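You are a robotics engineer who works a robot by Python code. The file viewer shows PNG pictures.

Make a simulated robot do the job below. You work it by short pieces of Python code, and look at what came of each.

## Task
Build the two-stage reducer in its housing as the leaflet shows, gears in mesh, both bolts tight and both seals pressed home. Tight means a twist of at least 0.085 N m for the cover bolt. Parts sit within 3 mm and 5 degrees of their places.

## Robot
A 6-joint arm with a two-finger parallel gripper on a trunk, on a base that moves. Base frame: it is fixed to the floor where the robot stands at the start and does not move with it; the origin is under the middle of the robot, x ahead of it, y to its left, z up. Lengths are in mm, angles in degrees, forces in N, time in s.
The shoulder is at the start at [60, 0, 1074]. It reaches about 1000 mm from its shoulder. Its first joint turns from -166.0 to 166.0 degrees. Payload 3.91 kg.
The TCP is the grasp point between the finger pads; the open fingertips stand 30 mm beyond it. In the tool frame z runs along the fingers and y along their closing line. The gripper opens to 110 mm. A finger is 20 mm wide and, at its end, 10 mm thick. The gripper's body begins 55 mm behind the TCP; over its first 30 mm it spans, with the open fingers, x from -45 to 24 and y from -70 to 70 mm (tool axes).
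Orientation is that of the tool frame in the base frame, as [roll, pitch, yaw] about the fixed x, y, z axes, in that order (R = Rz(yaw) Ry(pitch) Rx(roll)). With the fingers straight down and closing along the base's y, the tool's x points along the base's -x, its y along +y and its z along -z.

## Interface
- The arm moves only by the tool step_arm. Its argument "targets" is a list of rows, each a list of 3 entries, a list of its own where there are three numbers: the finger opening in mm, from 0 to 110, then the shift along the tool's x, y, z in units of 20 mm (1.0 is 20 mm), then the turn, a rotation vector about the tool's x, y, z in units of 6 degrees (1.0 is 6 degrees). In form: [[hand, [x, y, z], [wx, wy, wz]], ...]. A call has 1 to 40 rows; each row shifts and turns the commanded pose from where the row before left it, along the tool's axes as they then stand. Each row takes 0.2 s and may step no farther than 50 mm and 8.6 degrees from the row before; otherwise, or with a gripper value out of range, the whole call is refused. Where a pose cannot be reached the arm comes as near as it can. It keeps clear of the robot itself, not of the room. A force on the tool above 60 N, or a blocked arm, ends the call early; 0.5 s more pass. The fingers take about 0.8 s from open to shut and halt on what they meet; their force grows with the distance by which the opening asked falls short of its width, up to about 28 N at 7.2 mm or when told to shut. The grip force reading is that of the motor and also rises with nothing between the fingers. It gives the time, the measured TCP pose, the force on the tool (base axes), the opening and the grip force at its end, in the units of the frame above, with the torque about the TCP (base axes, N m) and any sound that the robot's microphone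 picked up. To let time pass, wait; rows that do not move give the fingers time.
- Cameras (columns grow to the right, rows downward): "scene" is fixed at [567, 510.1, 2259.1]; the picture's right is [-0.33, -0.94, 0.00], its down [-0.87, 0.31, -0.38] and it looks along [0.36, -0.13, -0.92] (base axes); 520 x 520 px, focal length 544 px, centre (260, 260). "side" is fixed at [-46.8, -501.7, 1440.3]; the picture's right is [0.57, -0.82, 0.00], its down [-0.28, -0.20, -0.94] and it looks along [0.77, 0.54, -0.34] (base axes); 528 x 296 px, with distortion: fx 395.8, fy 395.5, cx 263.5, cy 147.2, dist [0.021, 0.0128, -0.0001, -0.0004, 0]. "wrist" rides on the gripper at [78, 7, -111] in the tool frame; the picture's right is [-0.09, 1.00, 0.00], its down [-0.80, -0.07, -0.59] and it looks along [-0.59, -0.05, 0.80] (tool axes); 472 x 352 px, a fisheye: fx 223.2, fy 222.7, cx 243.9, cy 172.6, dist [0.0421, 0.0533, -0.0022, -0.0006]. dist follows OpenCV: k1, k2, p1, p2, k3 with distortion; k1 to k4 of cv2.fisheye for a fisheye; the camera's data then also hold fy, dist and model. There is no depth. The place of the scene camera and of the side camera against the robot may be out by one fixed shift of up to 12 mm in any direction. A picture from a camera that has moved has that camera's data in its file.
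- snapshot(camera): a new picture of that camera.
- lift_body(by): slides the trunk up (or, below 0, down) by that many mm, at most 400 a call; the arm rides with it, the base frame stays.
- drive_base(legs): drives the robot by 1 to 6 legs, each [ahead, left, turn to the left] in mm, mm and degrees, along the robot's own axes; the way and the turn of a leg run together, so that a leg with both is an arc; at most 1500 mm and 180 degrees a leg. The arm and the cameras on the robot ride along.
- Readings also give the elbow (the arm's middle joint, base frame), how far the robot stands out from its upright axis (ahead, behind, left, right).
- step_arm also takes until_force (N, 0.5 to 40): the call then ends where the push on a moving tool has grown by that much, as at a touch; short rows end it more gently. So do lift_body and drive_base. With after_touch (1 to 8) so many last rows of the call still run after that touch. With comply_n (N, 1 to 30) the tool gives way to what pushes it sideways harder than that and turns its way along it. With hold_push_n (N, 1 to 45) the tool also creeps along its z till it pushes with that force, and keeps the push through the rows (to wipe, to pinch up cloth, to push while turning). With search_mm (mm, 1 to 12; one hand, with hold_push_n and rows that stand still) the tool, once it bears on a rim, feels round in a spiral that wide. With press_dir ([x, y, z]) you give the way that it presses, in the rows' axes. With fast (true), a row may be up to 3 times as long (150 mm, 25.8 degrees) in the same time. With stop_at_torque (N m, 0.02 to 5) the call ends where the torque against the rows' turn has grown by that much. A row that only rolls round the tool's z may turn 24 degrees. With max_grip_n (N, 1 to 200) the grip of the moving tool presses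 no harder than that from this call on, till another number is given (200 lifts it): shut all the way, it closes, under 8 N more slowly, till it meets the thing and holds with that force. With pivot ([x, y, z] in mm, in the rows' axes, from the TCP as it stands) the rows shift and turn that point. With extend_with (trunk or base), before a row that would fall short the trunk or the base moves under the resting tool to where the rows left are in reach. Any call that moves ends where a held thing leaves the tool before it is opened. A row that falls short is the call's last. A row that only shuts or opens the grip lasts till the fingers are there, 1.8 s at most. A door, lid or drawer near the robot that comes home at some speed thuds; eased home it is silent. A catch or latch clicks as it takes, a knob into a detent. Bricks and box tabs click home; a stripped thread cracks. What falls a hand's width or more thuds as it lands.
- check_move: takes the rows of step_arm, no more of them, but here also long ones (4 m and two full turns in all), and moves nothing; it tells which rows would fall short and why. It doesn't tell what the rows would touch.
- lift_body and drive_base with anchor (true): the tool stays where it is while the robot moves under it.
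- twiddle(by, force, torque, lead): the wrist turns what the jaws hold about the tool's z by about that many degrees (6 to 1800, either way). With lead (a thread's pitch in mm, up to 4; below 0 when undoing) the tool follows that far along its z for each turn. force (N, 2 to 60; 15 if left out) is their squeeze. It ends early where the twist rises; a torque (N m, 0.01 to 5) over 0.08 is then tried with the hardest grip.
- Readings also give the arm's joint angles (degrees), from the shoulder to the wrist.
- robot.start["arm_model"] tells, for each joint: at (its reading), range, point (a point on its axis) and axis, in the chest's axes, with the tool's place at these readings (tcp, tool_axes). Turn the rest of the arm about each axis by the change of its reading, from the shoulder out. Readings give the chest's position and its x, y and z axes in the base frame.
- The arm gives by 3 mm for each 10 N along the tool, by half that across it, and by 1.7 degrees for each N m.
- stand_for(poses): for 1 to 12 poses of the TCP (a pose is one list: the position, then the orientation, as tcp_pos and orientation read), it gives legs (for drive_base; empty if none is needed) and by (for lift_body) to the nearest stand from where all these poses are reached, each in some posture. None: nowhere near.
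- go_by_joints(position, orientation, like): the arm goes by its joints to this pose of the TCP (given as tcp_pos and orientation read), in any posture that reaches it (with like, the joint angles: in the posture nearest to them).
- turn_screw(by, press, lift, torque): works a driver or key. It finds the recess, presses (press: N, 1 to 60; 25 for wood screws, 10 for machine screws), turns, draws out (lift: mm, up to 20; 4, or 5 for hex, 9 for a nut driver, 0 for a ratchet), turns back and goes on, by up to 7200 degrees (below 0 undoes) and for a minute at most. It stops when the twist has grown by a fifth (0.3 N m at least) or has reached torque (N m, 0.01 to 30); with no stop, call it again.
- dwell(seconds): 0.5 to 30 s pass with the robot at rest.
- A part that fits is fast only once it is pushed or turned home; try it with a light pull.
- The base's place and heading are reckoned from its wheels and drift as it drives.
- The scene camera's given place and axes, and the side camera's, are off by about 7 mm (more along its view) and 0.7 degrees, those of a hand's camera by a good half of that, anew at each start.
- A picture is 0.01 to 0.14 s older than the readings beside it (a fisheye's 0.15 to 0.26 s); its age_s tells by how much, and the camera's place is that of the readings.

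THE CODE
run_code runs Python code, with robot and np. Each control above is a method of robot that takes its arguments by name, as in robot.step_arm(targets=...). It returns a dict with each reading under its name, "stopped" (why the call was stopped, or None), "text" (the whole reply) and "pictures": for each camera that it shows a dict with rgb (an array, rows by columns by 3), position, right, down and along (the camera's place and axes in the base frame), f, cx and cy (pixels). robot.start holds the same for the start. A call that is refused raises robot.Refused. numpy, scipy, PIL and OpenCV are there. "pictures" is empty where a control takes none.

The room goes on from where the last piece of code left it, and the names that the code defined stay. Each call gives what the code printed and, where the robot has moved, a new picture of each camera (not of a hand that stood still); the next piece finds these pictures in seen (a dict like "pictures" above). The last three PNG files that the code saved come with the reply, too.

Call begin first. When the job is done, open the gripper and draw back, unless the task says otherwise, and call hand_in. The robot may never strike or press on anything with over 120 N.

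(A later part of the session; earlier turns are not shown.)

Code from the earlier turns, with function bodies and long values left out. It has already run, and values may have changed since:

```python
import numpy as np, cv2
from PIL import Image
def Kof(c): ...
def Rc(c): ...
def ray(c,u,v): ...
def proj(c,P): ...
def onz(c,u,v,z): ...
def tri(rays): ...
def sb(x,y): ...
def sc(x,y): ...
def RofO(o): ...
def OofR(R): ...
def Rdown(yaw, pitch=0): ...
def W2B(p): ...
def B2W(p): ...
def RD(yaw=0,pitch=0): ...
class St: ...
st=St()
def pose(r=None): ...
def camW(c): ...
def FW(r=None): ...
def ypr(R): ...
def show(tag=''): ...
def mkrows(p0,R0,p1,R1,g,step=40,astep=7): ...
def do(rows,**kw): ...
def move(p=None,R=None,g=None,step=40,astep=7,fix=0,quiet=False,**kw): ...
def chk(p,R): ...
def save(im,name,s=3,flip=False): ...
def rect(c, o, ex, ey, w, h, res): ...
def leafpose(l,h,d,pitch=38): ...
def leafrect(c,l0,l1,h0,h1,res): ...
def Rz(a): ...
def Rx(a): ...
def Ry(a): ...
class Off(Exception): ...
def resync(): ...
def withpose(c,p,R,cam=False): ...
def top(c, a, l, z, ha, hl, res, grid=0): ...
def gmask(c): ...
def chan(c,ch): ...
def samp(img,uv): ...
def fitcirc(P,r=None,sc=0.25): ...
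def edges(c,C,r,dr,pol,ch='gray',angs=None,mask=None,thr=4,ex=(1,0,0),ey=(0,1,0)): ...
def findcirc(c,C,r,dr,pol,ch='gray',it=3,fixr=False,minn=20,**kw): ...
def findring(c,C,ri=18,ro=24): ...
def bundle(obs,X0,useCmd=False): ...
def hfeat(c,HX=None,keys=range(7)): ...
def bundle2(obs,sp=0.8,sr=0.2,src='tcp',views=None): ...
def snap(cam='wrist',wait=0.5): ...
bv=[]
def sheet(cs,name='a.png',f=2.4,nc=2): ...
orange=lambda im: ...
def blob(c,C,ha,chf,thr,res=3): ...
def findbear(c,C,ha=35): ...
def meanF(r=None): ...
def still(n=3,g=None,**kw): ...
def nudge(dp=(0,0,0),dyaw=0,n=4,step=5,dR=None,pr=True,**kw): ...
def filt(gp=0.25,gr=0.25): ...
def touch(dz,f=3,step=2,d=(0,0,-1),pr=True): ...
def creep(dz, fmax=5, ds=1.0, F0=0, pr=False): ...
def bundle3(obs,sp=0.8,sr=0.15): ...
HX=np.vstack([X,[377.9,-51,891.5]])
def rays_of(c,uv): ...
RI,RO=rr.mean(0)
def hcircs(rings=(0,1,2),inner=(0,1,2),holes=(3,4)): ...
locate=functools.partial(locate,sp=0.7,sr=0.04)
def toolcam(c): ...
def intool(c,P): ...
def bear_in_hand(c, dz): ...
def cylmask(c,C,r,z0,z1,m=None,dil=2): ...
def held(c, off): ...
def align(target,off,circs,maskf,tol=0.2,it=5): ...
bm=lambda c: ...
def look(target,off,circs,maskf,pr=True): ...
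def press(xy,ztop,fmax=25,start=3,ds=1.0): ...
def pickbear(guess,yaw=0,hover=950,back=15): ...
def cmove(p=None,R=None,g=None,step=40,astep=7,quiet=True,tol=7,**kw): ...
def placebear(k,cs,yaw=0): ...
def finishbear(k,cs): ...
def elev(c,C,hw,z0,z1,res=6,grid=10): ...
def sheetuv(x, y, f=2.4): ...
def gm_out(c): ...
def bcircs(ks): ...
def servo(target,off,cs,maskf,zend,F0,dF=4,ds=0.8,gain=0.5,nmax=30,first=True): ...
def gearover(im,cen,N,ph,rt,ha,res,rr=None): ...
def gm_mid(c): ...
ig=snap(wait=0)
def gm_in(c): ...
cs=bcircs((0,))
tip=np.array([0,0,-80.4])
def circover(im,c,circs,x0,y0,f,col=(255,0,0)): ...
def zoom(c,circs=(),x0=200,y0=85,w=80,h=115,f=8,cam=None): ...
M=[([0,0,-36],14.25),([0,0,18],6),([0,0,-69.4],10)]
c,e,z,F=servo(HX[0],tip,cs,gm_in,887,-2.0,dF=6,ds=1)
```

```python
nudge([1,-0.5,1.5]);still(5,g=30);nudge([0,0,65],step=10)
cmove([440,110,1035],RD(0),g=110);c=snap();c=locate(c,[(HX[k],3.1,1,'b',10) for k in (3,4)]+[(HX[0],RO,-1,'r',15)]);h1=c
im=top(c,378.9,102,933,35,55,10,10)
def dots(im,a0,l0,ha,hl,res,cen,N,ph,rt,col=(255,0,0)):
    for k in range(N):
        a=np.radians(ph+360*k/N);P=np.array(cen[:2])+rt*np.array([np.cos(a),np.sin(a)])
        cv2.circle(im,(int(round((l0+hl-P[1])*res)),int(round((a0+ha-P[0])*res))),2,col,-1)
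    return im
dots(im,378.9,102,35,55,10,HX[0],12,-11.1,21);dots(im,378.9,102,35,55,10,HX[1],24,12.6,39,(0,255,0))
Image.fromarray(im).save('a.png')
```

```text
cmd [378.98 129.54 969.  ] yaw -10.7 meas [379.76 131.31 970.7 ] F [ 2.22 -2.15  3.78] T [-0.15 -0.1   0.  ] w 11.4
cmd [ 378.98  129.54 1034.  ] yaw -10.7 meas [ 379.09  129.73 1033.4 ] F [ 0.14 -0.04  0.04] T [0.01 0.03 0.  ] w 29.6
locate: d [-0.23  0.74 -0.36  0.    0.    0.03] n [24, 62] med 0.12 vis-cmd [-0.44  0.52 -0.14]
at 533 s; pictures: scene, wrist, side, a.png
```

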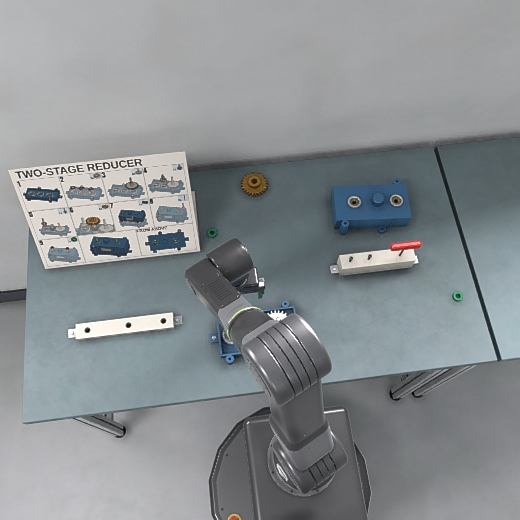

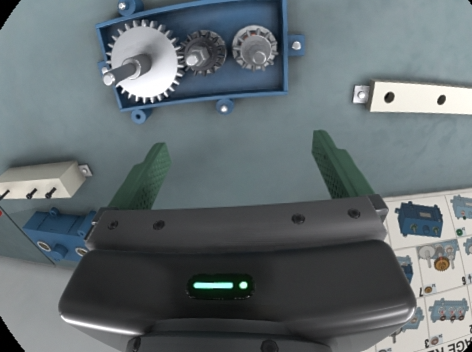

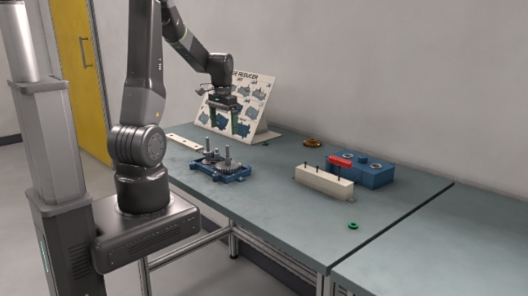

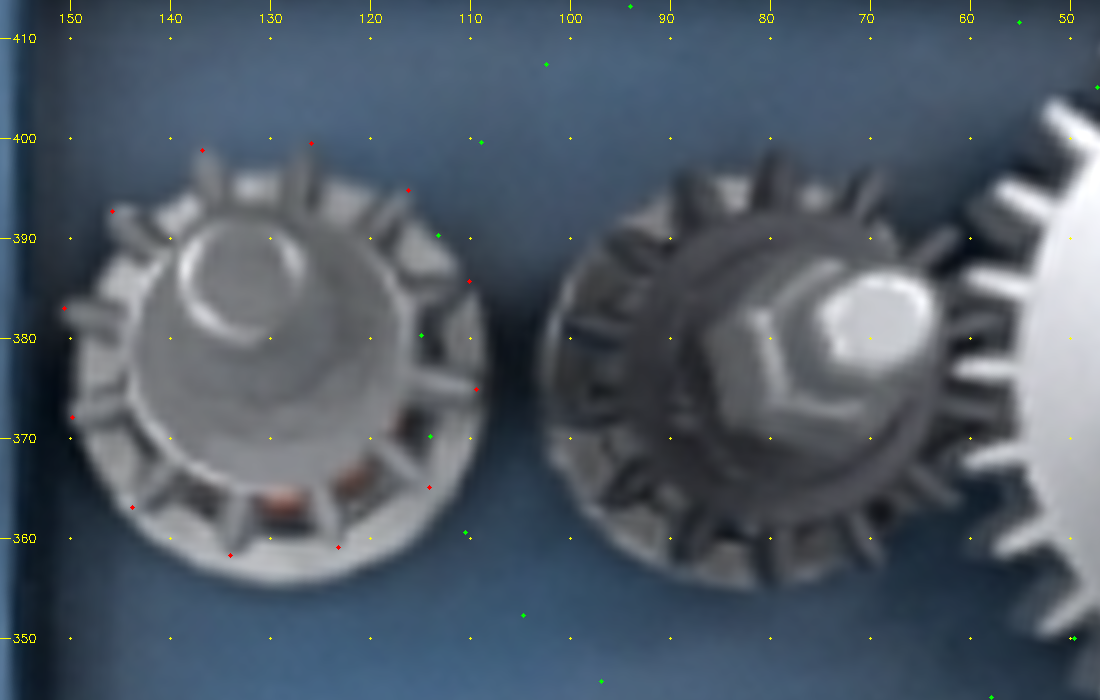

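```python
cmove([600,40,1000],g=56);cmove([790,12.7,960],step=25);cmove([812,12.7,945],step=8);still(3);c=snap(wait=0);show()
bright=lambda im:im[...,0]
def findhub(c,C):
    f=findcirc(c,C,17,2.5,-1,bright,thr=3,angs=np.arange(100,261,4),fixr=False);return f
a1=top(c,818.5,12.7,904,45,45,6.5,10);a2=top(c,818.5,12.7,892,45,45,6.5,10)
Image.fromarray(np.hstack([a1,a2])).save('a.png')
```

```text
p [811.03  13.47 946.5 ] ypr [-0.1 -0.1  0.1] F [-0.25 -0.26  1.  ] T [-0.05 -0.02  0.02] w 56.6 gf 0.0 stop None mean force: [0.1, 0.06, 0.21] | joints allow a turn about the tool's z of: [160.0, -170.0]
at 539 s; pictures: scene, wrist, side, a.png
```

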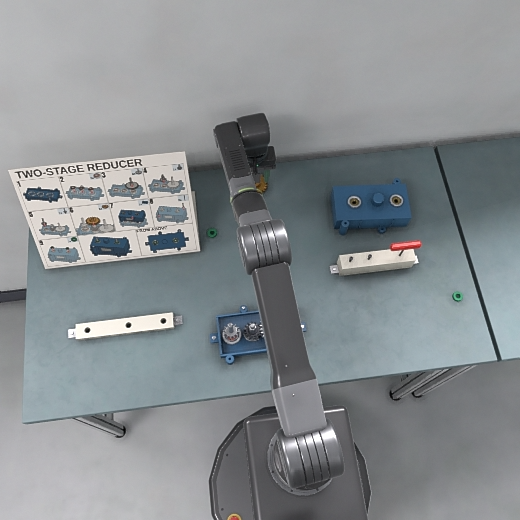

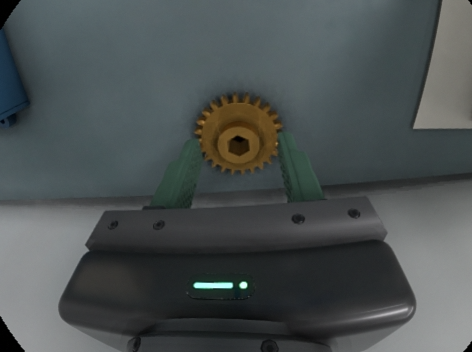

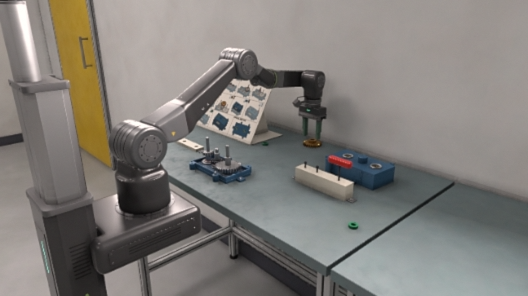

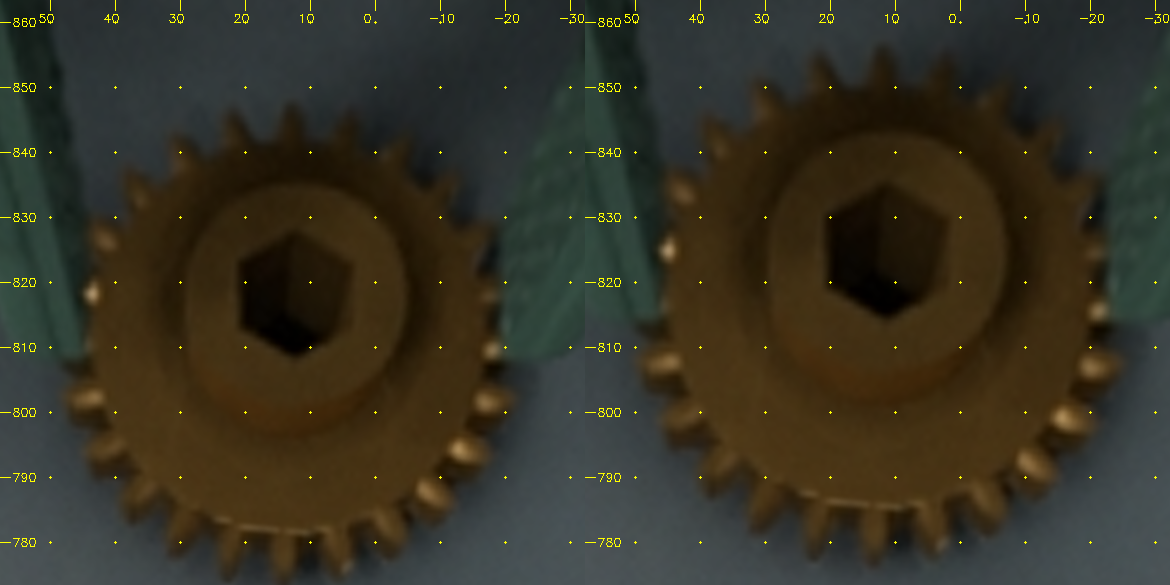

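```python
cmove([818.5,11.8,938],g=44,step=5);cmove([818.5,11.8,926],step=4);still(3);zc=creep(8,2,0.7)
c=snap(wait=0);b0=c;nudge([0,0,zc+1.3-st.cp[2]]);still(8,g=0);show();b1=snap(wait=0)
nudge([0,0,5]);b2=snap(wait=0);b3=snap(wait=4)
def gim(c,dz=31,res=6.5):
    im=top(toolcam(c),0,0,-dz,45,45,res,10);im=np.clip(im*1.8,0,255).astype(np.uint8);dots(im,0,0,45,45,res,(0,0),24,0,39);dots(im,0,0,45,45,res,(0,0),48,0,32.25,(0,255,0));return im
Image.fromarray(np.vstack([np.hstack([gim(b0,30),gim(b1)]),np.hstack([gim(b2),gim(b3)])])).save('a.png');show()
```

```text
contact cmd z 920.1 meas [819.04  11.96 922.6 ] F [-0.88 -1.01  4.49]
cmd [818.5   11.8  921.42] yaw -0.0 meas [818.62  11.56 923.5 ] F [-0.36  0.51  0.  ] T [-0.02  0.01  0.02] w 44.4
 p [818.77  11.79 923.4 ] ypr [-0.1 -0.   0. ] F [ 0.4   1.42 -0.6 ] T [ 0.03 -0.04 -0.01] w 31.1 gf 28.2 stop None mean force: [0.0, 0.87, -0.11] | joints allow a turn about the tool's z of: [160.0, -170.0]
cmd [818.5   11.8  926.42] yaw -0.0 meas [818.66  12.28 925.  ] F [ 0.05 -0.12 -4.5 ] T [-0.03 -0.03  0.01] w 31.1
 p [818.66  12.28 925.  ] ypr [-0.1 -0.1  0. ] F [-0.1  -0.02 -4.9 ] T [-0.    0.01  0.03] w 31.1 gf 28.0 stop None mean force: [0.06, -0.08, -4.45]
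at 560 s; pictures: scene, wrist, side, a.png
```

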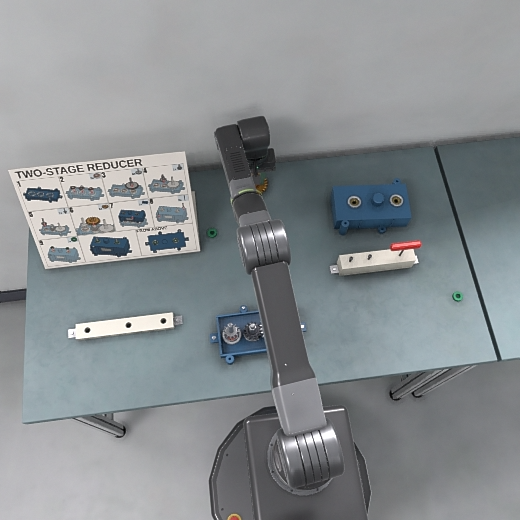

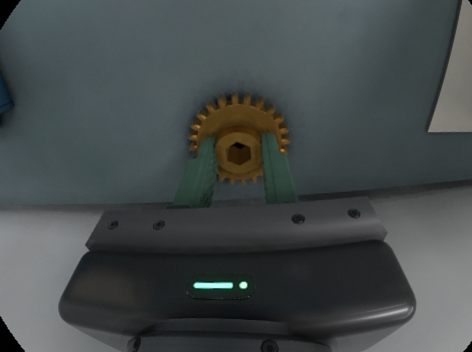

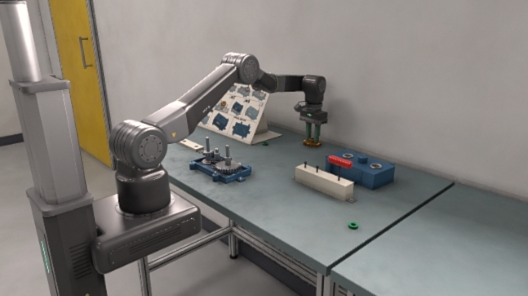

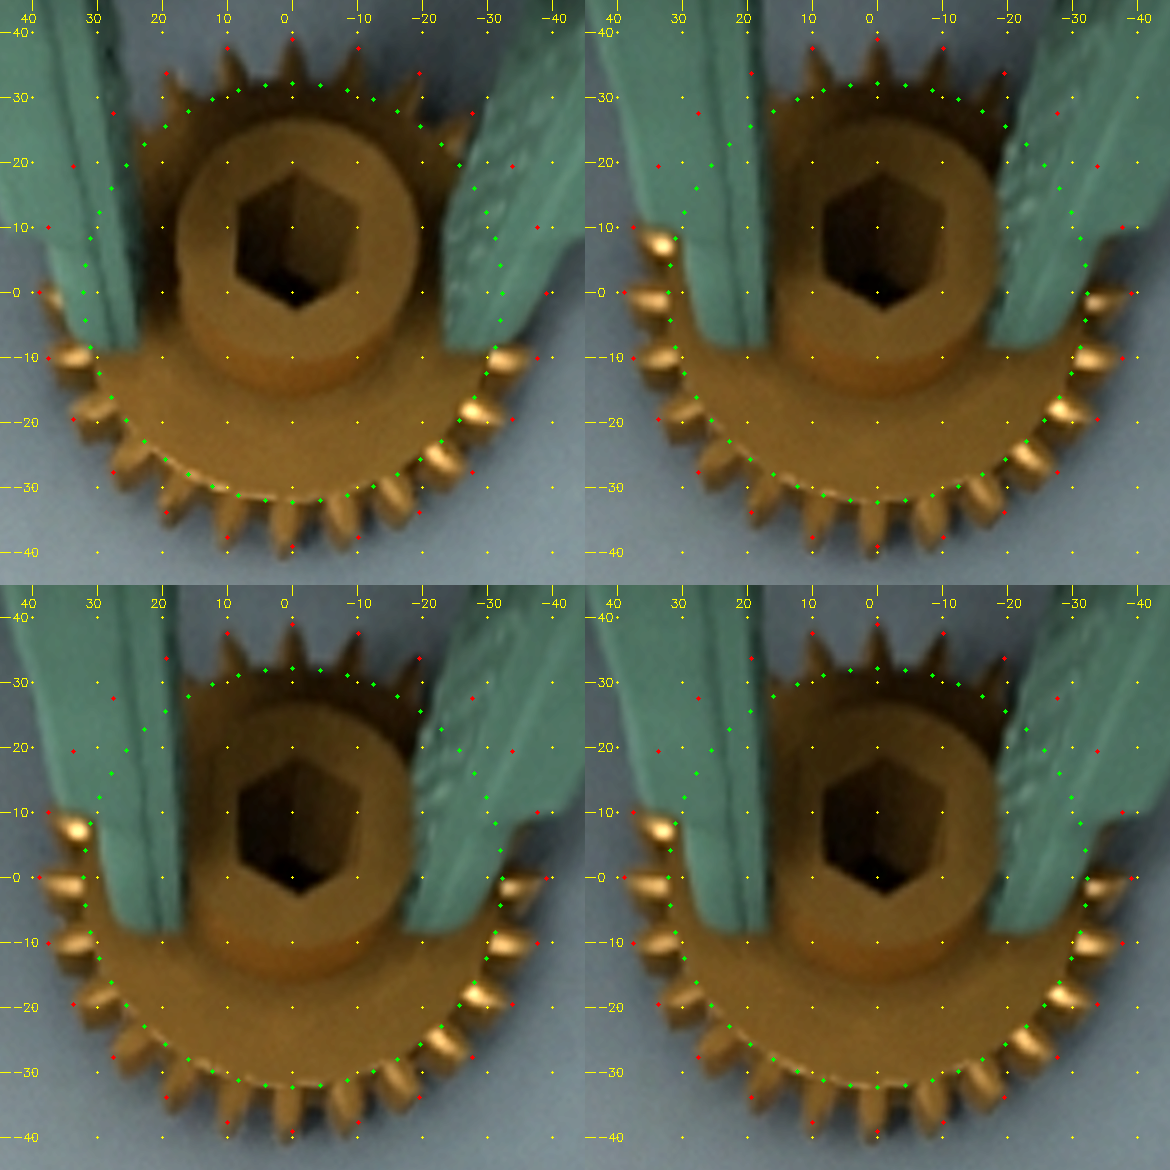

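```python
cmove([790,15,932],step=8);cmove([560,76,934],RD(13),step=18);b4=snap(wait=0);show()
d=np.abs(b4['rgb'][135:170,222:256].astype(float)/b4['rgb'][135:170,222:256].mean()-b3['rgb'][135:170,222:256]/b3['rgb'][135:170,222:256].mean()).mean();print(d,st.r['grip_width'])
assert abs(st.r['grip_width']-31.1)<0.3
cmove([500,76,1042],step=15);cmove([HX[1,0],HX[1,1],1042],RD(13),step=15);cmove([HX[1,0],HX[1,1],1010],step=6);still(4)
def gm_br(c): return cylmask(toolcam(c),[0,0],40,-30,-44,cylmask(toolcam(c),[0,0],17,-18,-31))
cs=[(HX[k],3.1,1,'b',10) for k in (3,4)]+[(HX[k],9.9,-1,'b',3) for k in ()]+[(HX[0],RO,-1,'r',15,np.arange(90,271,4))]
gb=np.array([-0.3,0.2,-43])
c,e,z=look(HX[1],gb,cs,gm_br);print([len(x[2]) for x in c['E']])
Image.fromarray(np.hstack([gim(b4),gim(c)])).save('a.png');save(c['rgb'][:220,50:430],'b.png',4,True)
```

```text
p [560.01  75.21 933.5 ] ypr [13.   0.1 -0.3] F [-1.44 -0.42 -5.2 ] T [ 0.04  0.01 -0.01] w 31.1 gf 28.1 stop None mean force: [-0.52, -0.03, -4.32] | joints allow a turn about the tool's z of: [170.0, -170.0]
0.28259237407105253 31.1
   err [ 0.04 -0.97] z of part 966.6 ypr [13.03  0.1   0.1 ]
[24, 24, 32]
at 573 s; pictures: scene, wrist, side, a.png, b.png
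```

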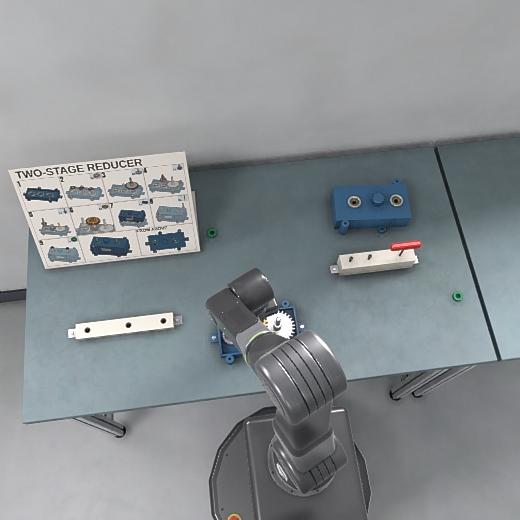

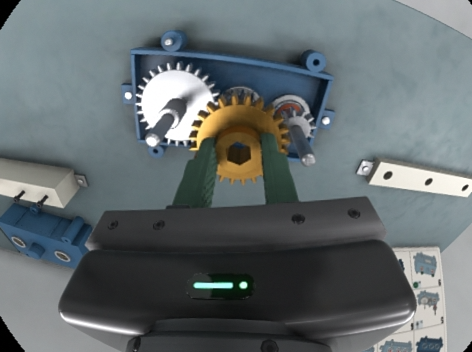

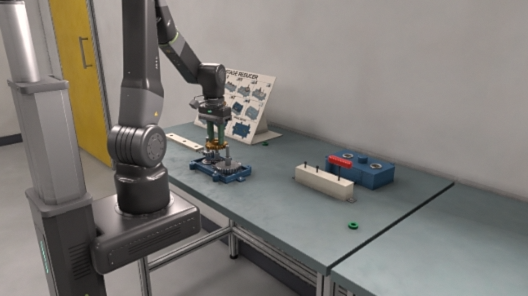

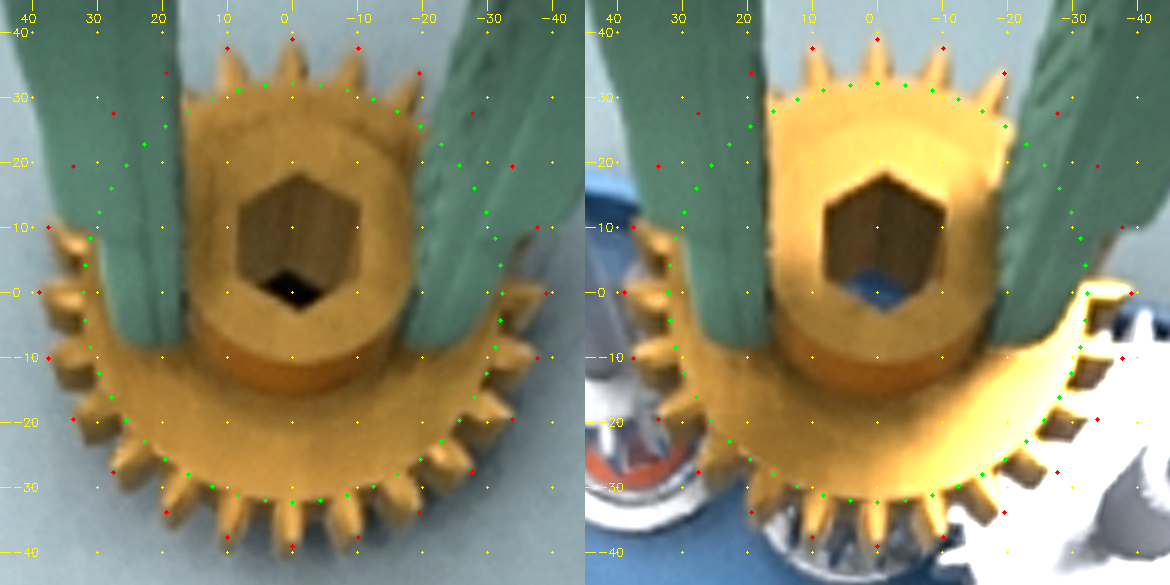

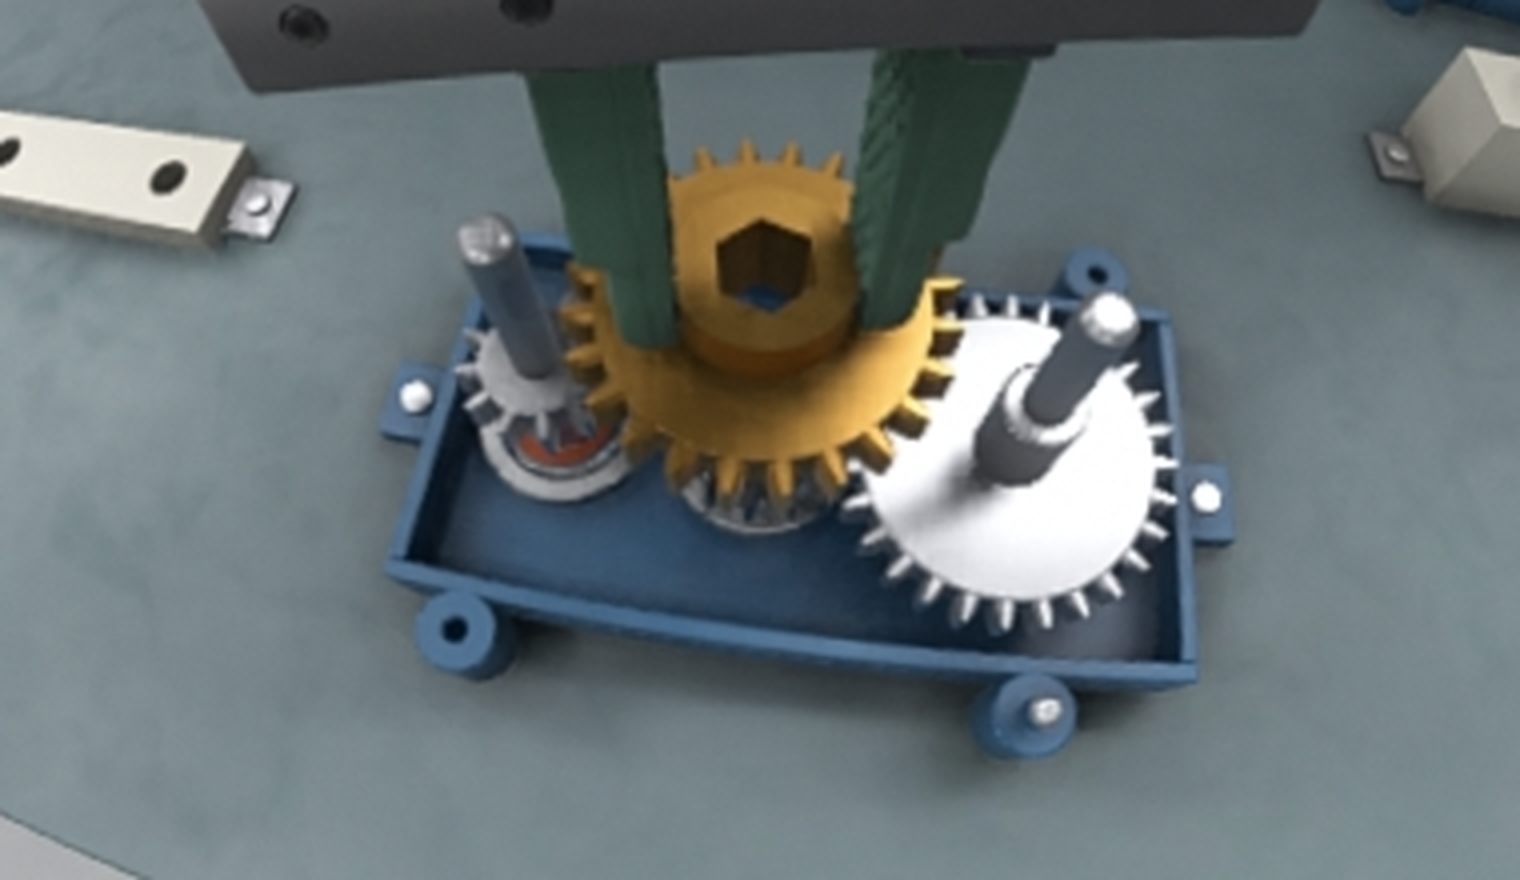

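```python
c,e,z,F=servo(HX[1],gb,cs,gm_br,951.5,-4.5,dF=3,ds=3)
if F[2]<-3: c,e,z,F=servo(HX[1],gb,cs,gm_br,918,-4.5,dF=7,ds=1,first=False,nmax=36)
save(c['rgb'][:220,50:430],'b.png',4,True)
```

```text
err [ 0.04 -0.95] z of part 966.6 ypr [13.03  0.1   0.1 ]
   err [-0.48 -0.34] z of part 965.9 ypr [13.02  0.09  0.1 ]
cmdz 1006.5 err [0.13 0.22] z 963.0 F [ 0.07  0.25 -4.5 ] T [-0.02 -0.02  0.01]
cmdz 1003.5 err [-0.32 -0.13] z 960.7 F [ 0.18  0.02 -4.7 ] T [ 0.03 -0.   -0.04]
cmdz 1000.5 err [-0.02  0.29] z 957.7 F [-0.05  0.03 -4.83] T [-0.02  0.01  0.01]
cmdz 997.5 err [-0.37  0.25] z 954.7 F [ 0.11  0.19 -4.7 ] T [0.01 0.   0.02]
cmdz 994.5 err [0.53 0.75] z 951.6 F [-0.15  0.12 -4.63] T [-0.01  0.01  0.03]
cmdz 991.5 err [-0.05  0.13] z 948.7 F [ 0.04  0.19 -4.32] T [-0.01  0.02  0.02]
   err [-0.11  0.12] z of part 948.6 ypr [13.06  0.1   0.1 ]
cmdz 990.5 err [ 0.12 -0.51] z 947.2 F [ 0.24  0.35 -4.39] T [-0.01  0.01  0.03]
cmdz 989.5 err [-0.54 -0.11] z 946.1 F [-0.03  0.01 -4.38] T [-0.03  0.    0.01]
cmdz 988.5 err [-0.17 -0.54] z 945.6 F [ 0.13  0.24 -4.54] T [-0.    0.02  0.05]
cmdz 987.5 err [-0.16 -0.44] z 944.0 F [-0.13  0.02 -4.44] T [-0.    0.01  0.01]
cmdz 986.5 err [0.42 0.02] z 943.1 F [ 0.19 -0.1  -4.28] T [0.01 0.   0.03]
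cmdz 985.5 err [0.6  0.15] z 942.5 F [-0.6   0.09 -4.16] T [-0.02 -0.02 -0.01]
cmdz 984.5 err [-0.13 -0.2 ] z 940.6 F [-0.33 -0.07 -4.26] T [ 0.01  0.   -0.01]
cmdz 983.5 err [0.18 0.07] z 940.0 F [-0.62  0.1  -4.26] T [0.01 0.01 0.03]
cmdz 982.5 err [ 0.08 -0.03] z 939.7 F [-0.53 -0.03 -4.58] T [-0.02  0.02  0.01]
cmdz 981.5 err [-0.45 -0.38] z 938.1 F [-0.49 -0.12 -4.67] T [ 0.03 -0.03  0.01]
cmdz 980.5 err [0.36 0.45] z 937.8 F [-0.52  0.2  -4.79] T [-0.02 -0.    0.  ]
cmdz 979.5 err [0.16 0.75] z 936.7 F [-0.29  0.05 -4.51] T [-0.01 -0.01  0.  ]
cmdz 978.5 err [-0.18 -0.07] z 935.2 F [-0.3   0.06 -4.54] T [0.03 0.03 0.01]
cmdz 977.5 err [ 0.16 -0.62] z 934.4 F [ 0.24 -0.92 -4.33] T [-0.02  0.01 -0.02]
cmdz 976.5 err [-0.1   0.47] z 933.5 F [-1.25  0.28 -4.27] T [ 0.03  0.04 -0.03]
cmdz 975.5 err [-0.57 -0.21] z 931.5 F [-0.74  0.19 -4.19] T [0.03 0.05 0.01]
cmdz 974.5 err [-0.33 -0.65] z 930.5 F [-0.38 -0.51 -4.54] T [ 0.01 -0.02 -0.01]
cmdz 973.5 err [-0.09 -0.42] z 928.8 F [ 0.15  0.34 -4.32] T [ 0.04 -0.05 -0.01]
cmdz 972.5 err [-0.01 -0.39] z 928.9 F [ 0.6   0.11 -4.73] T [-0.03 -0.01 -0.02]
cmdz 971.5 err [-0.42 -0.17] z 926.9 F [-0.54  0.98 -4.32] T [0.03 0.03 0.03]
cmdz 970.5 err [-0.08  0.14] z 925.9 F [ 0.29  0.91 -4.76] T [ 0.01 -0.05 -0.03]
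cmdz 969.5 err [-0.27  0.01] z 925.6 F [-0.61  0.02 -4.45] T [0.02 0.08 0.02]
cmdz 968.5 err [-0.12  0.45] z 925.0 F [-0.98  1.35 -3.81] T [0.04 0.08 0.03]
cmdz 967.5 err [-0.33  0.49] z 923.8 F [-0.9   0.1  -4.18] T [ 0.05  0.01 -0.01]
cmdz 966.5 err [-0.34 -0.37] z 922.3 F [-0.19 -0.64 -3.88] T [ 0.01 -0.03 -0.05]
cmdz 965.5 err [ 0.07 -0.03] z 922.3 F [ 0.61  0.26 -2.29] T [-0.02 -0.06  0.  ]
cmdz 964.5 err [0.05 0.23] z 922.5 F [-0.74  1.68  1.7 ] T [ 0.03  0.04 -0.01]
cmdz 963.5 err [0.2  0.37] z 922.6 F [0.34 1.37 4.13] T [ 0.05 -0.02  0.  ]
at 611 s; pictures: scene, wrist, side, b.png
```

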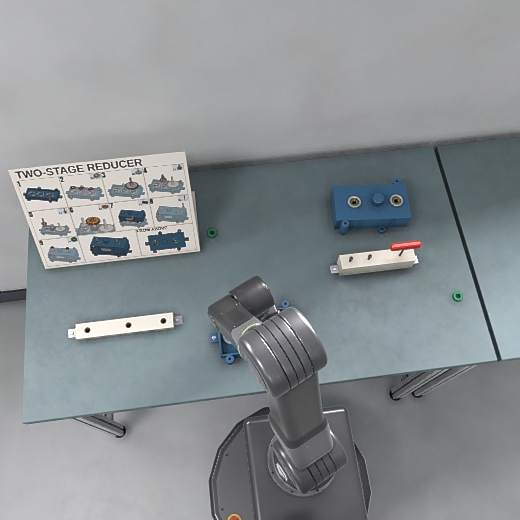

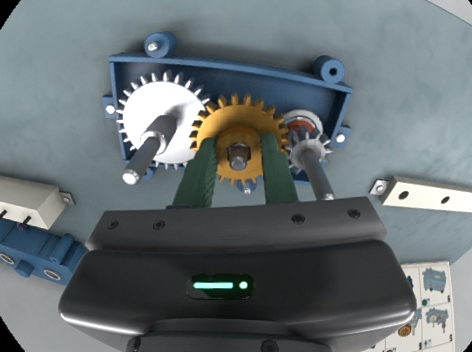

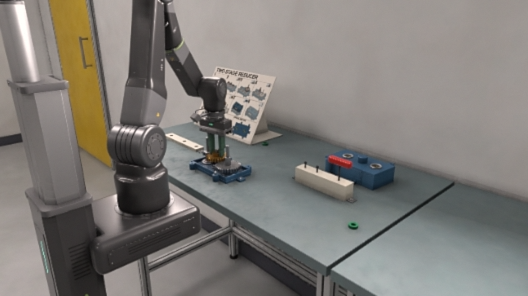

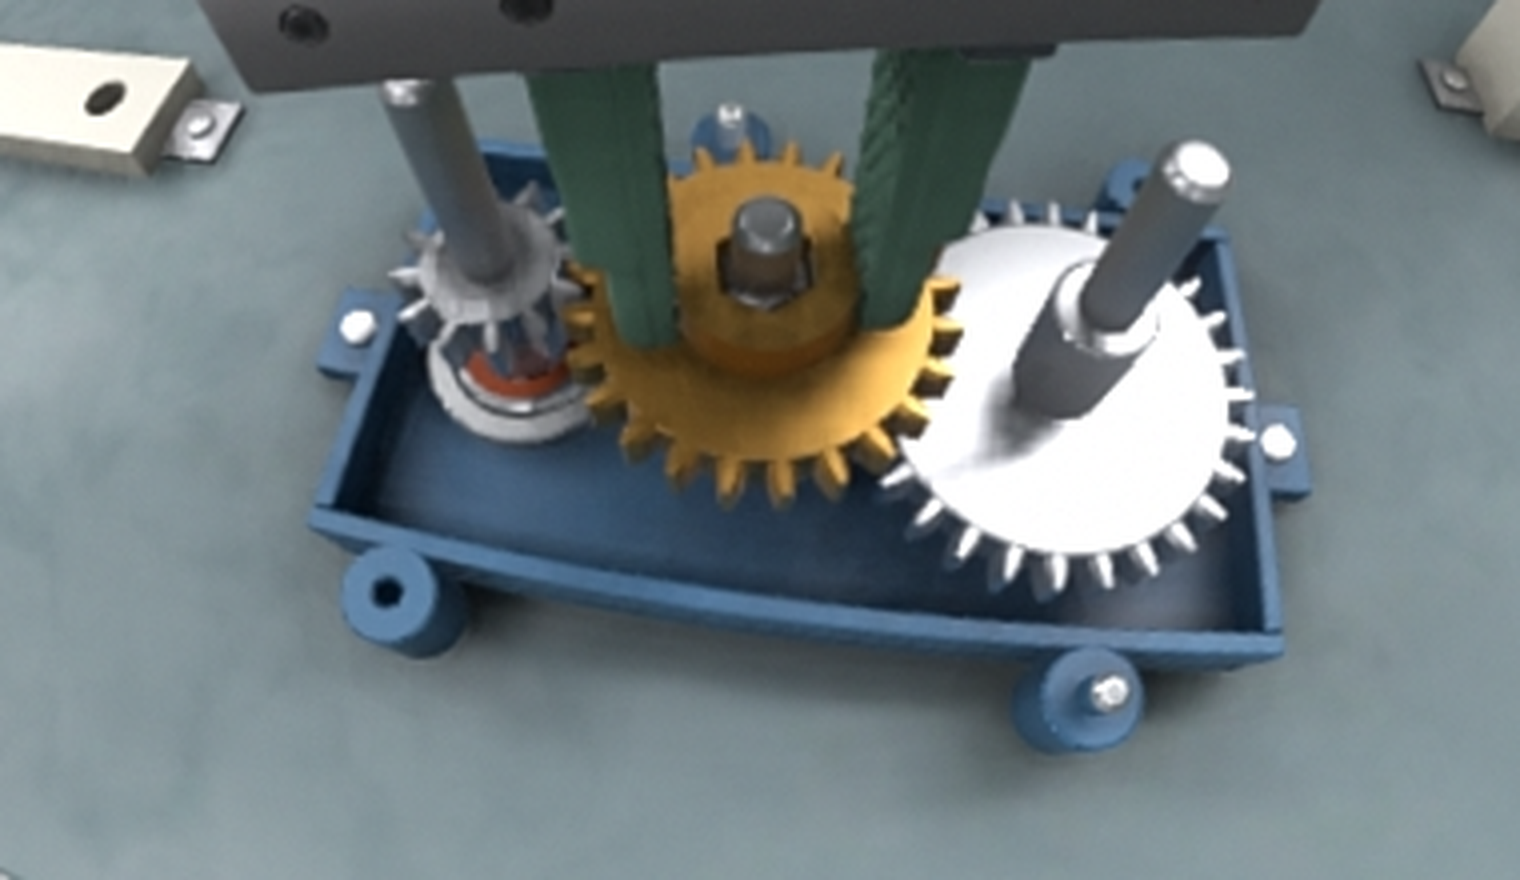

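```python
nudge([0,0,2]);still(5,g=42);nudge([0,0,70],step=10)
cmove([440,90,1035],RD(0),g=110);c=snap();c=locate(c,[(HX[k],3.1,1,'b',10) for k in (3,4)]+[(HX[0],RO,-1,'r',15)]);h1=c
Image.fromarray(top(c,378.9,70,934,75,115,6,10)).save('a.png')
# cover features
rays={k:[] for k in range(2)}
ims=[top(c,697,-310,935,85,125,3.4,10) for c in bv[3:6]]
Image.fromarray(np.vstack(ims)).save('b.png')
```

```text
cmd [377.44  74.64 965.5 ] yaw 13.0 meas [378.44  73.99 966.8 ] F [ 0.74  0.9  -2.06] T [-0.02 -0.09 -0.01] w 31.1
cmd [ 377.44   74.64 1035.5 ] yaw 13.0 meas [ 378.24   73.95 1035.1 ] F [-0.24 -0.07  0.05] T [ 0.01 -0.01  0.  ] w 42.3
locate: d [-0.46 -0.31  0.5  -0.01  0.   -0.01] n [24, 40] med 0.16 vis-cmd [-0.8   0.03 -0.8 ]
at 618 s; pictures: scene, wrist, side, a.png, b.png
```

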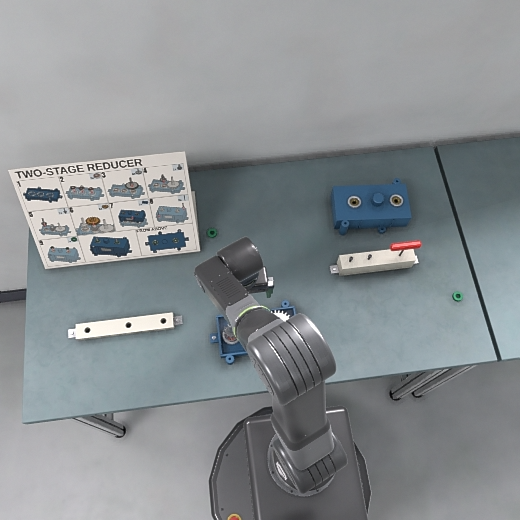

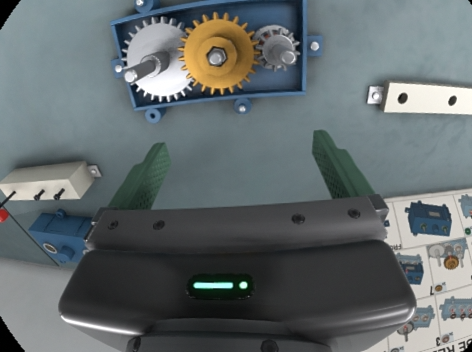

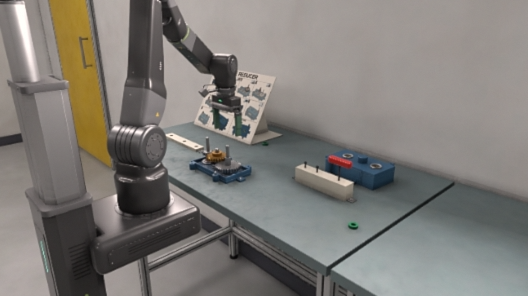

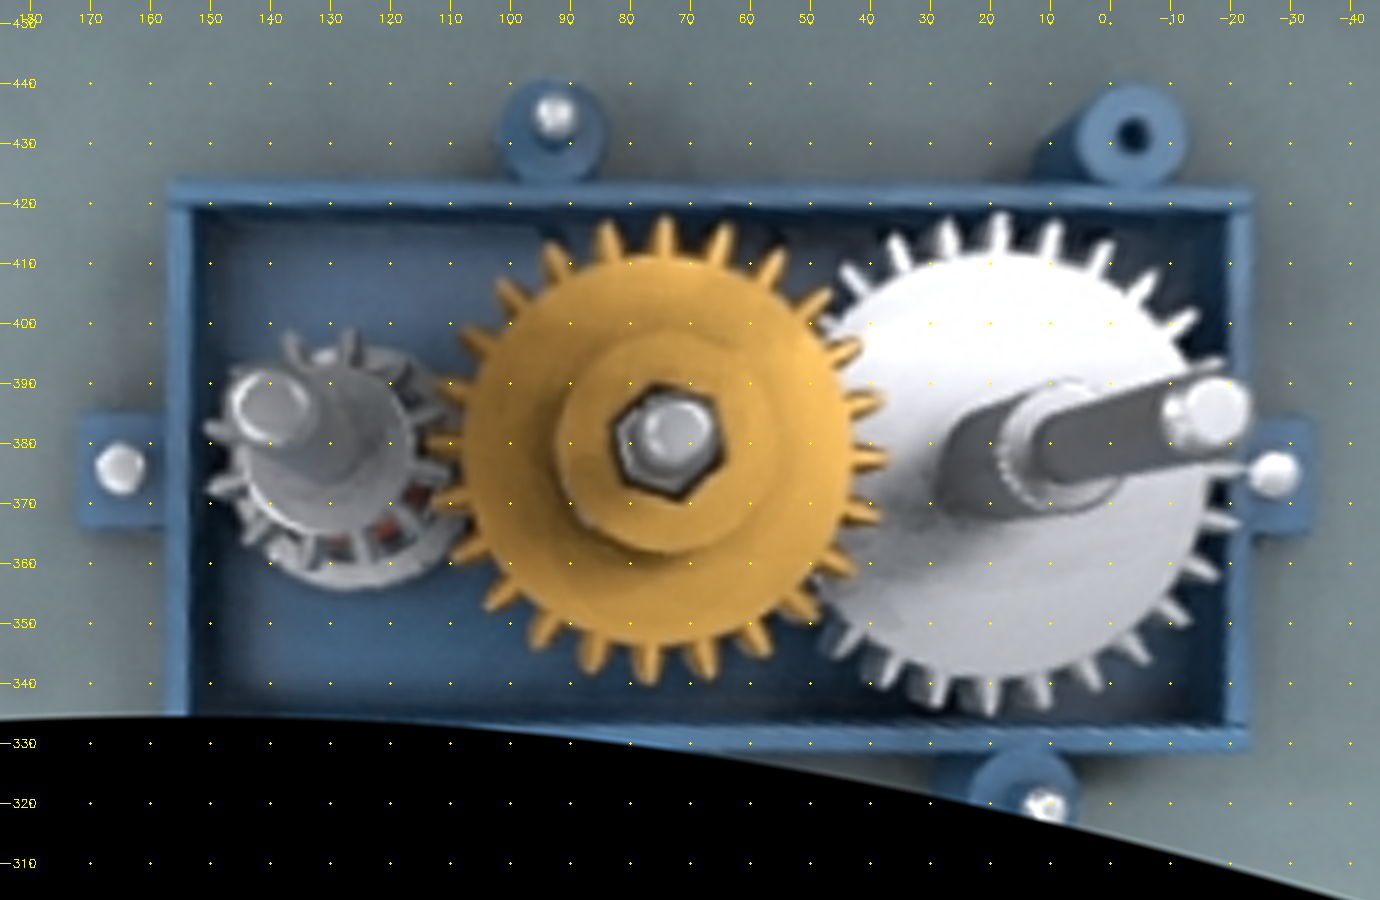

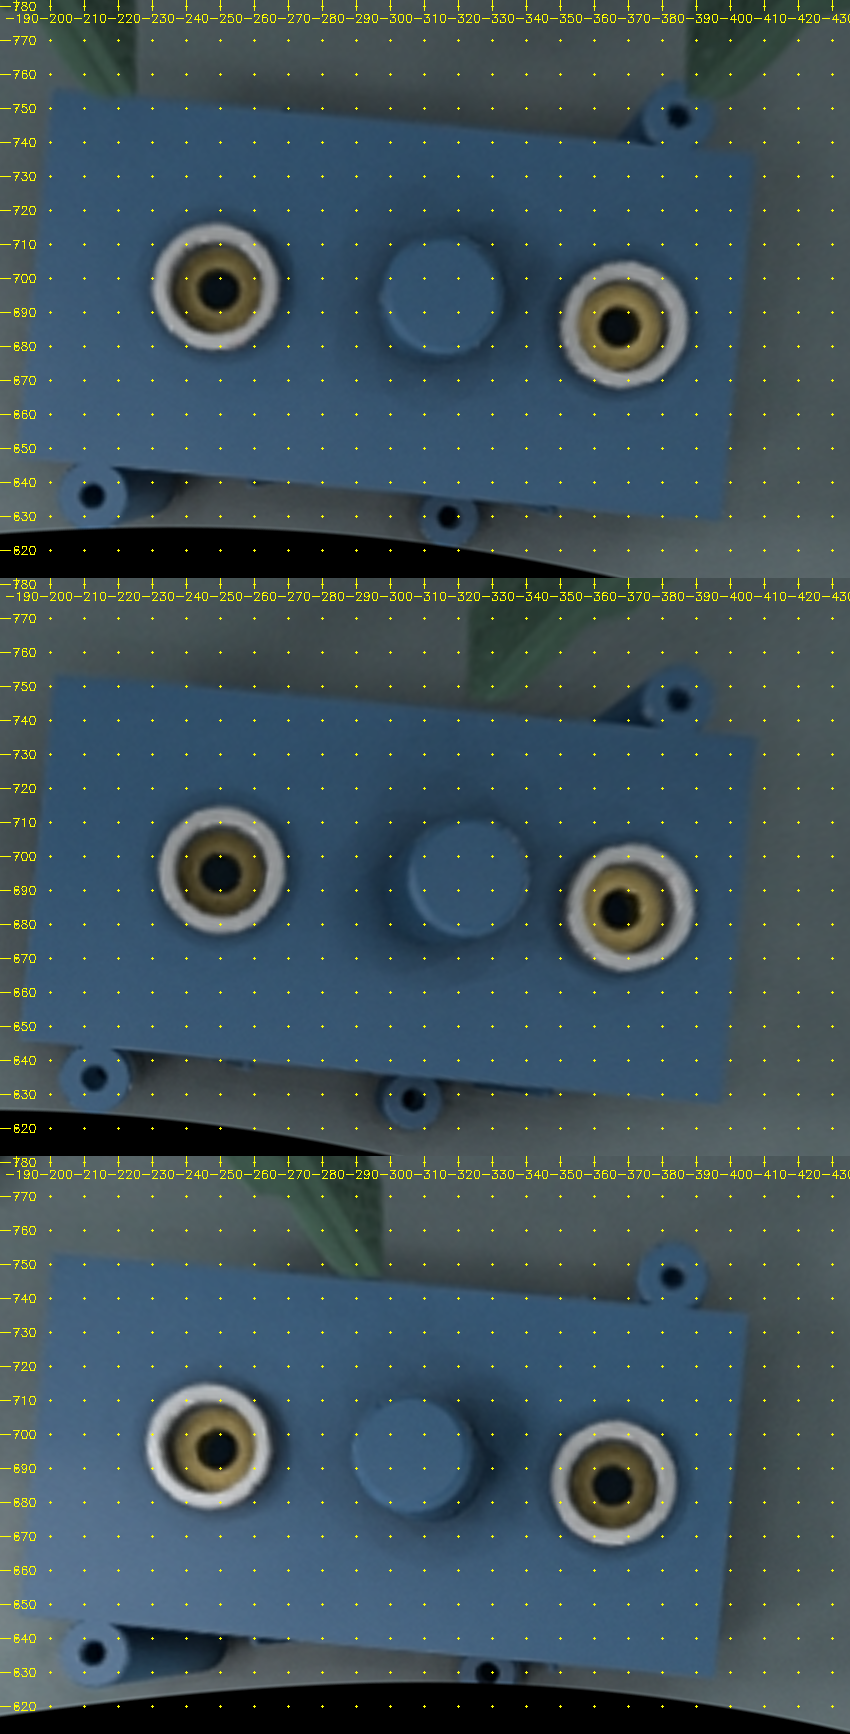

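```python
def tri_circ(cs_,C,r,dr,pol,ch,thr=5,it=3,**kw):
    C=np.array(C,float)
    for i in range(it):
        rays=[];rs=[]
        for c in cs_:
            f=findcirc(c,C,r,dr,pol,ch,thr=thr,**kw)
            if f: rays.append(ray(c,*proj(c,f[0])[0]));rs.append(f[1])
        if len(rays)<2: return None
        C,e=tri(rays);r=np.mean(rs)
    return C,r,np.round(e,1),np.round(rs,2)
cv_=bv[3:6]
for nm,C,r,dr,pol,ch in [('ringOut',[696,-249,940],18,3,-1,'r'),('ringIn',[685,-366,940],18,3,-1,'r'),('ringOut i',[696,-249,940],13.3,2,1,'b'),('bushOut',[696,-249.5,934],6.2,2.5,1,'r'),('bushIn',[685,-366,934],6.2,2.5,1,'r'),
   ('boltA',[635.5,-212.5,935],3.4,2.5,1,'b'),('boltB',[746.5,-384,935],3.4,2.5,1,'b')]:
    print(nm,tri_circ(cv_,C,r,dr,pol,ch))
def topuv(c,a0,l0,z,ha,hl,res,x,y): return proj(c,[a0+ha-y/res,l0+hl-x/res,z])[0]
for nm,L in {'knob':[(442,295),(469,877-578),(411,1456-1156)],'cornerFR':[(756,155),(758,738-578),(748,1314-1156)],'cornerNR':[(722,521),(722,1103-578),(715,1675-1156)],'pinlug':[(449,517),(413,1100-578),(488,1672-1156)]}.items():
    print(nm,tri([ray(c,*topuv(c,697,-310,935,85,125,3.4,*xy)) for c,xy in zip(cv_,L)]))
```

```text
ringOut (array([ 695.31, -249.62,  940.93]), np.float64(17.752806567681578), array([0.9, 0.7, 0.1]), array([17.82, 17.9 , 17.54]))
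ringIn (array([ 684.33, -365.4 ,  942.65]), np.float64(17.696849736890254), array([0.8, 0.7, 0.2]), array([17.78, 17.78, 17.53]))
ringOut i (array([ 695.21, -249.48,  940.34]), np.float64(13.307964154496814), array([0.9, 0.6, 0.3]), array([13.38, 13.26, 13.29]))
bushOut (array([ 695.47, -249.74,  936.56]), np.float64(6.054752625925512), array([0.9, 0.7, 0.2]), array([6.15, 5.99, 6.03]))
bushIn (array([ 684.4 , -365.38,  938.63]), np.float64(5.946695464525152), array([0.9, 0.7, 0.2]), array([6.01, 5.98, 5.85]))
boltA (array([ 635.55, -212.69,  935.89]), np.float64(3.674044163320957), array([0.6, 0.7, 0.3]), array([3.62, 3.71, 3.69]))
boltB (array([ 745.2 , -382.69,  937.91]), np.float64(3.130206005517984), array([1. , 0.4, 0.5]), array([3.07, 3.23, 3.09]))
knob (array([ 688.96, -312.1 ,  958.44]), [np.float64(1.0526786999887903), np.float64(0.44748142578229083), np.float64(0.6055991497288492)])
cornerFR (array([ 733.51, -404.06,  939.89]), [np.float64(0.8632843289244249), np.float64(0.6837818257824104), np.float64(0.2237117553059318)])
cornerNR (array([ 628.88, -394.98,  938.32]), [np.float64(0.6447271505516105), np.float64(1.0411808627219825), np.float64(0.8262726755122951)])
pinlug (array([ 625.94, -322.32,  893.73]), [np.float64(0.39750053581450395), np.float64(1.0764436314113495), np.float64(0.696416613347502)])
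at 618 s; pictures: none, as the robot has not moved
```

```python
cmove([600,-100,1060],g=48);cmove([689.3,-312.2,1050],RD(-5.3));cmove([689.3,-312.2,1000],step=12);still(3)
RR=[(0,63),(1,-54)]
def coverrings(c,guess,z):
    out=[]
    for g in guess:
        f=findcirc(c,[*g[:2],z],17.7,3,-1,'r',thr=5);f2=findcirc(c,f[0],13.3,1.5,1,'b',thr=5);out.append(((f[0]+f2[0])/2,f[1],f2[1],f[3]))
    return out
c=snap(wait=0);o=coverrings(c,[[695.3,-249.6],[684.3,-365.8]],941.5);print(o)
d=o[0][0]-o[1][0];print(np.linalg.norm(d),np.degrees(np.arctan2(-d[0],d[1])),o[1][0]+d*54/117,c['tcp'][0],st.cp)
```

```text
[(array([ 695.52, -249.22,  941.5 ]), np.float64(17.90757865949093), np.float64(13.247696971293125), 72), (array([ 685.27, -365.57,  941.5 ]), np.float64(17.936778816946294), np.float64(13.20759179797241), 56)]
116.80324972939798 -5.034481509348083 [ 690.   -311.87  941.5 ] [ 691.  -312.4 1002.2] [ 689.3 -312.2 1000. ]
at 625 s; pictures: scene, wrist, side
```

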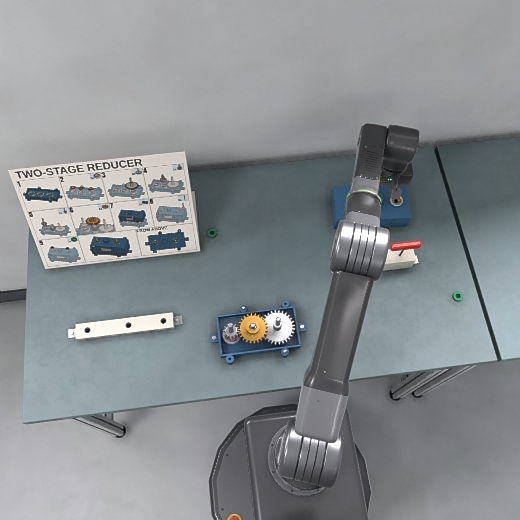

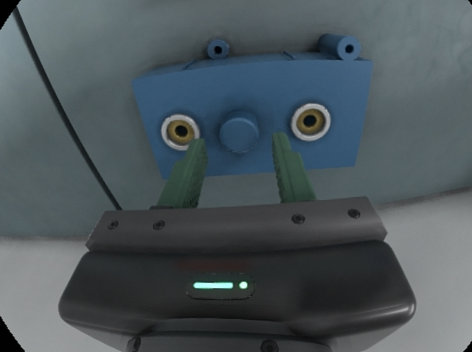

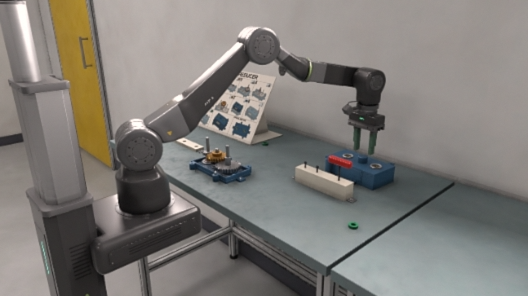

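```python
cmove([688.4,-311.7,985],RD(-5.1),g=43,step=6);cmove([688.4,-311.7,971],step=4);still(3);zc=creep(8,2,0.7);k0=snap(wait=0)
nudge([0,0,zc+1.3-st.cp[2]]);still(8,g=0);show();k1=snap(wait=0)
nudge([0,0,4]);nudge([0,0,4]);k2=snap(wait=0);k3=snap(wait=3);show()
def cover_hand(c,dz=26.5):
    t=toolcam(c);out=[]
    for l in(63,-54):
        f=findcirc(t,[0,l,-dz],17.8,3,-1,'r',thr=5);f2=findcirc(t,f[0],13.3,1.5,1,'b',thr=5);out+=[*((f[0]+f2[0])/2)[:2],f[1],f2[1]]
    return np.array(out)
for c in(k1,k2,k3): print(cover_hand(c))
```

```text
contact cmd z 963.8 meas [ 689.56 -311.9   963.5 ] F [1.01 0.67 2.06]
cmd [ 688.4  -311.7   965.11] yaw -5.1 meas [ 689.26 -311.46  966.1 ] F [-0.04 -0.06 -0.04] T [0.03 0.01 0.02] w 43.3
 p [ 689.34 -311.34  966.  ] ypr [-5.2 -0.   0.1] F [-0.73  0.05  0.  ] T [0.13 0.09 0.  ] w 31.9 gf 28.4 stop None mean force: [-0.63, -0.32, 0.17] | joints allow a turn about the tool's z of: [180.0, -150.0]
cmd [ 688.4  -311.7   969.11] yaw -5.1 meas [ 690.09 -313.83  967.1 ] F [ 0.09  0.1  -8.5 ] T [-0.13  0.03  0.01] w 31.8
cmd [ 688.4  -311.7   973.11] yaw -5.1 meas [ 688.28 -312.59  974.7 ] F [-0.17 -0.01 -8.74] T [-0.11  0.02 -0.02] w 31.8
 p [ 688.18 -312.62  974.7 ] ypr [-5.2  0.1 -0. ] F [-0.04  0.2  -9.7 ] T [-0.1   0.04  0.04] w 31.8 gf 27.5 stop None mean force: [0.11, -0.05, -9.09]
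[  0.69  63.53  18.02  13.3    1.14 -54.21  18.13  13.19]
[  0.67  63.54  18.05  13.32   1.14 -54.24  18.13  13.2 ]
[  0.66  63.55  18.05  13.33   1.12 -54.24  18.13  13.2 ]
at 647 s; pictures: scene, wrist, side
```

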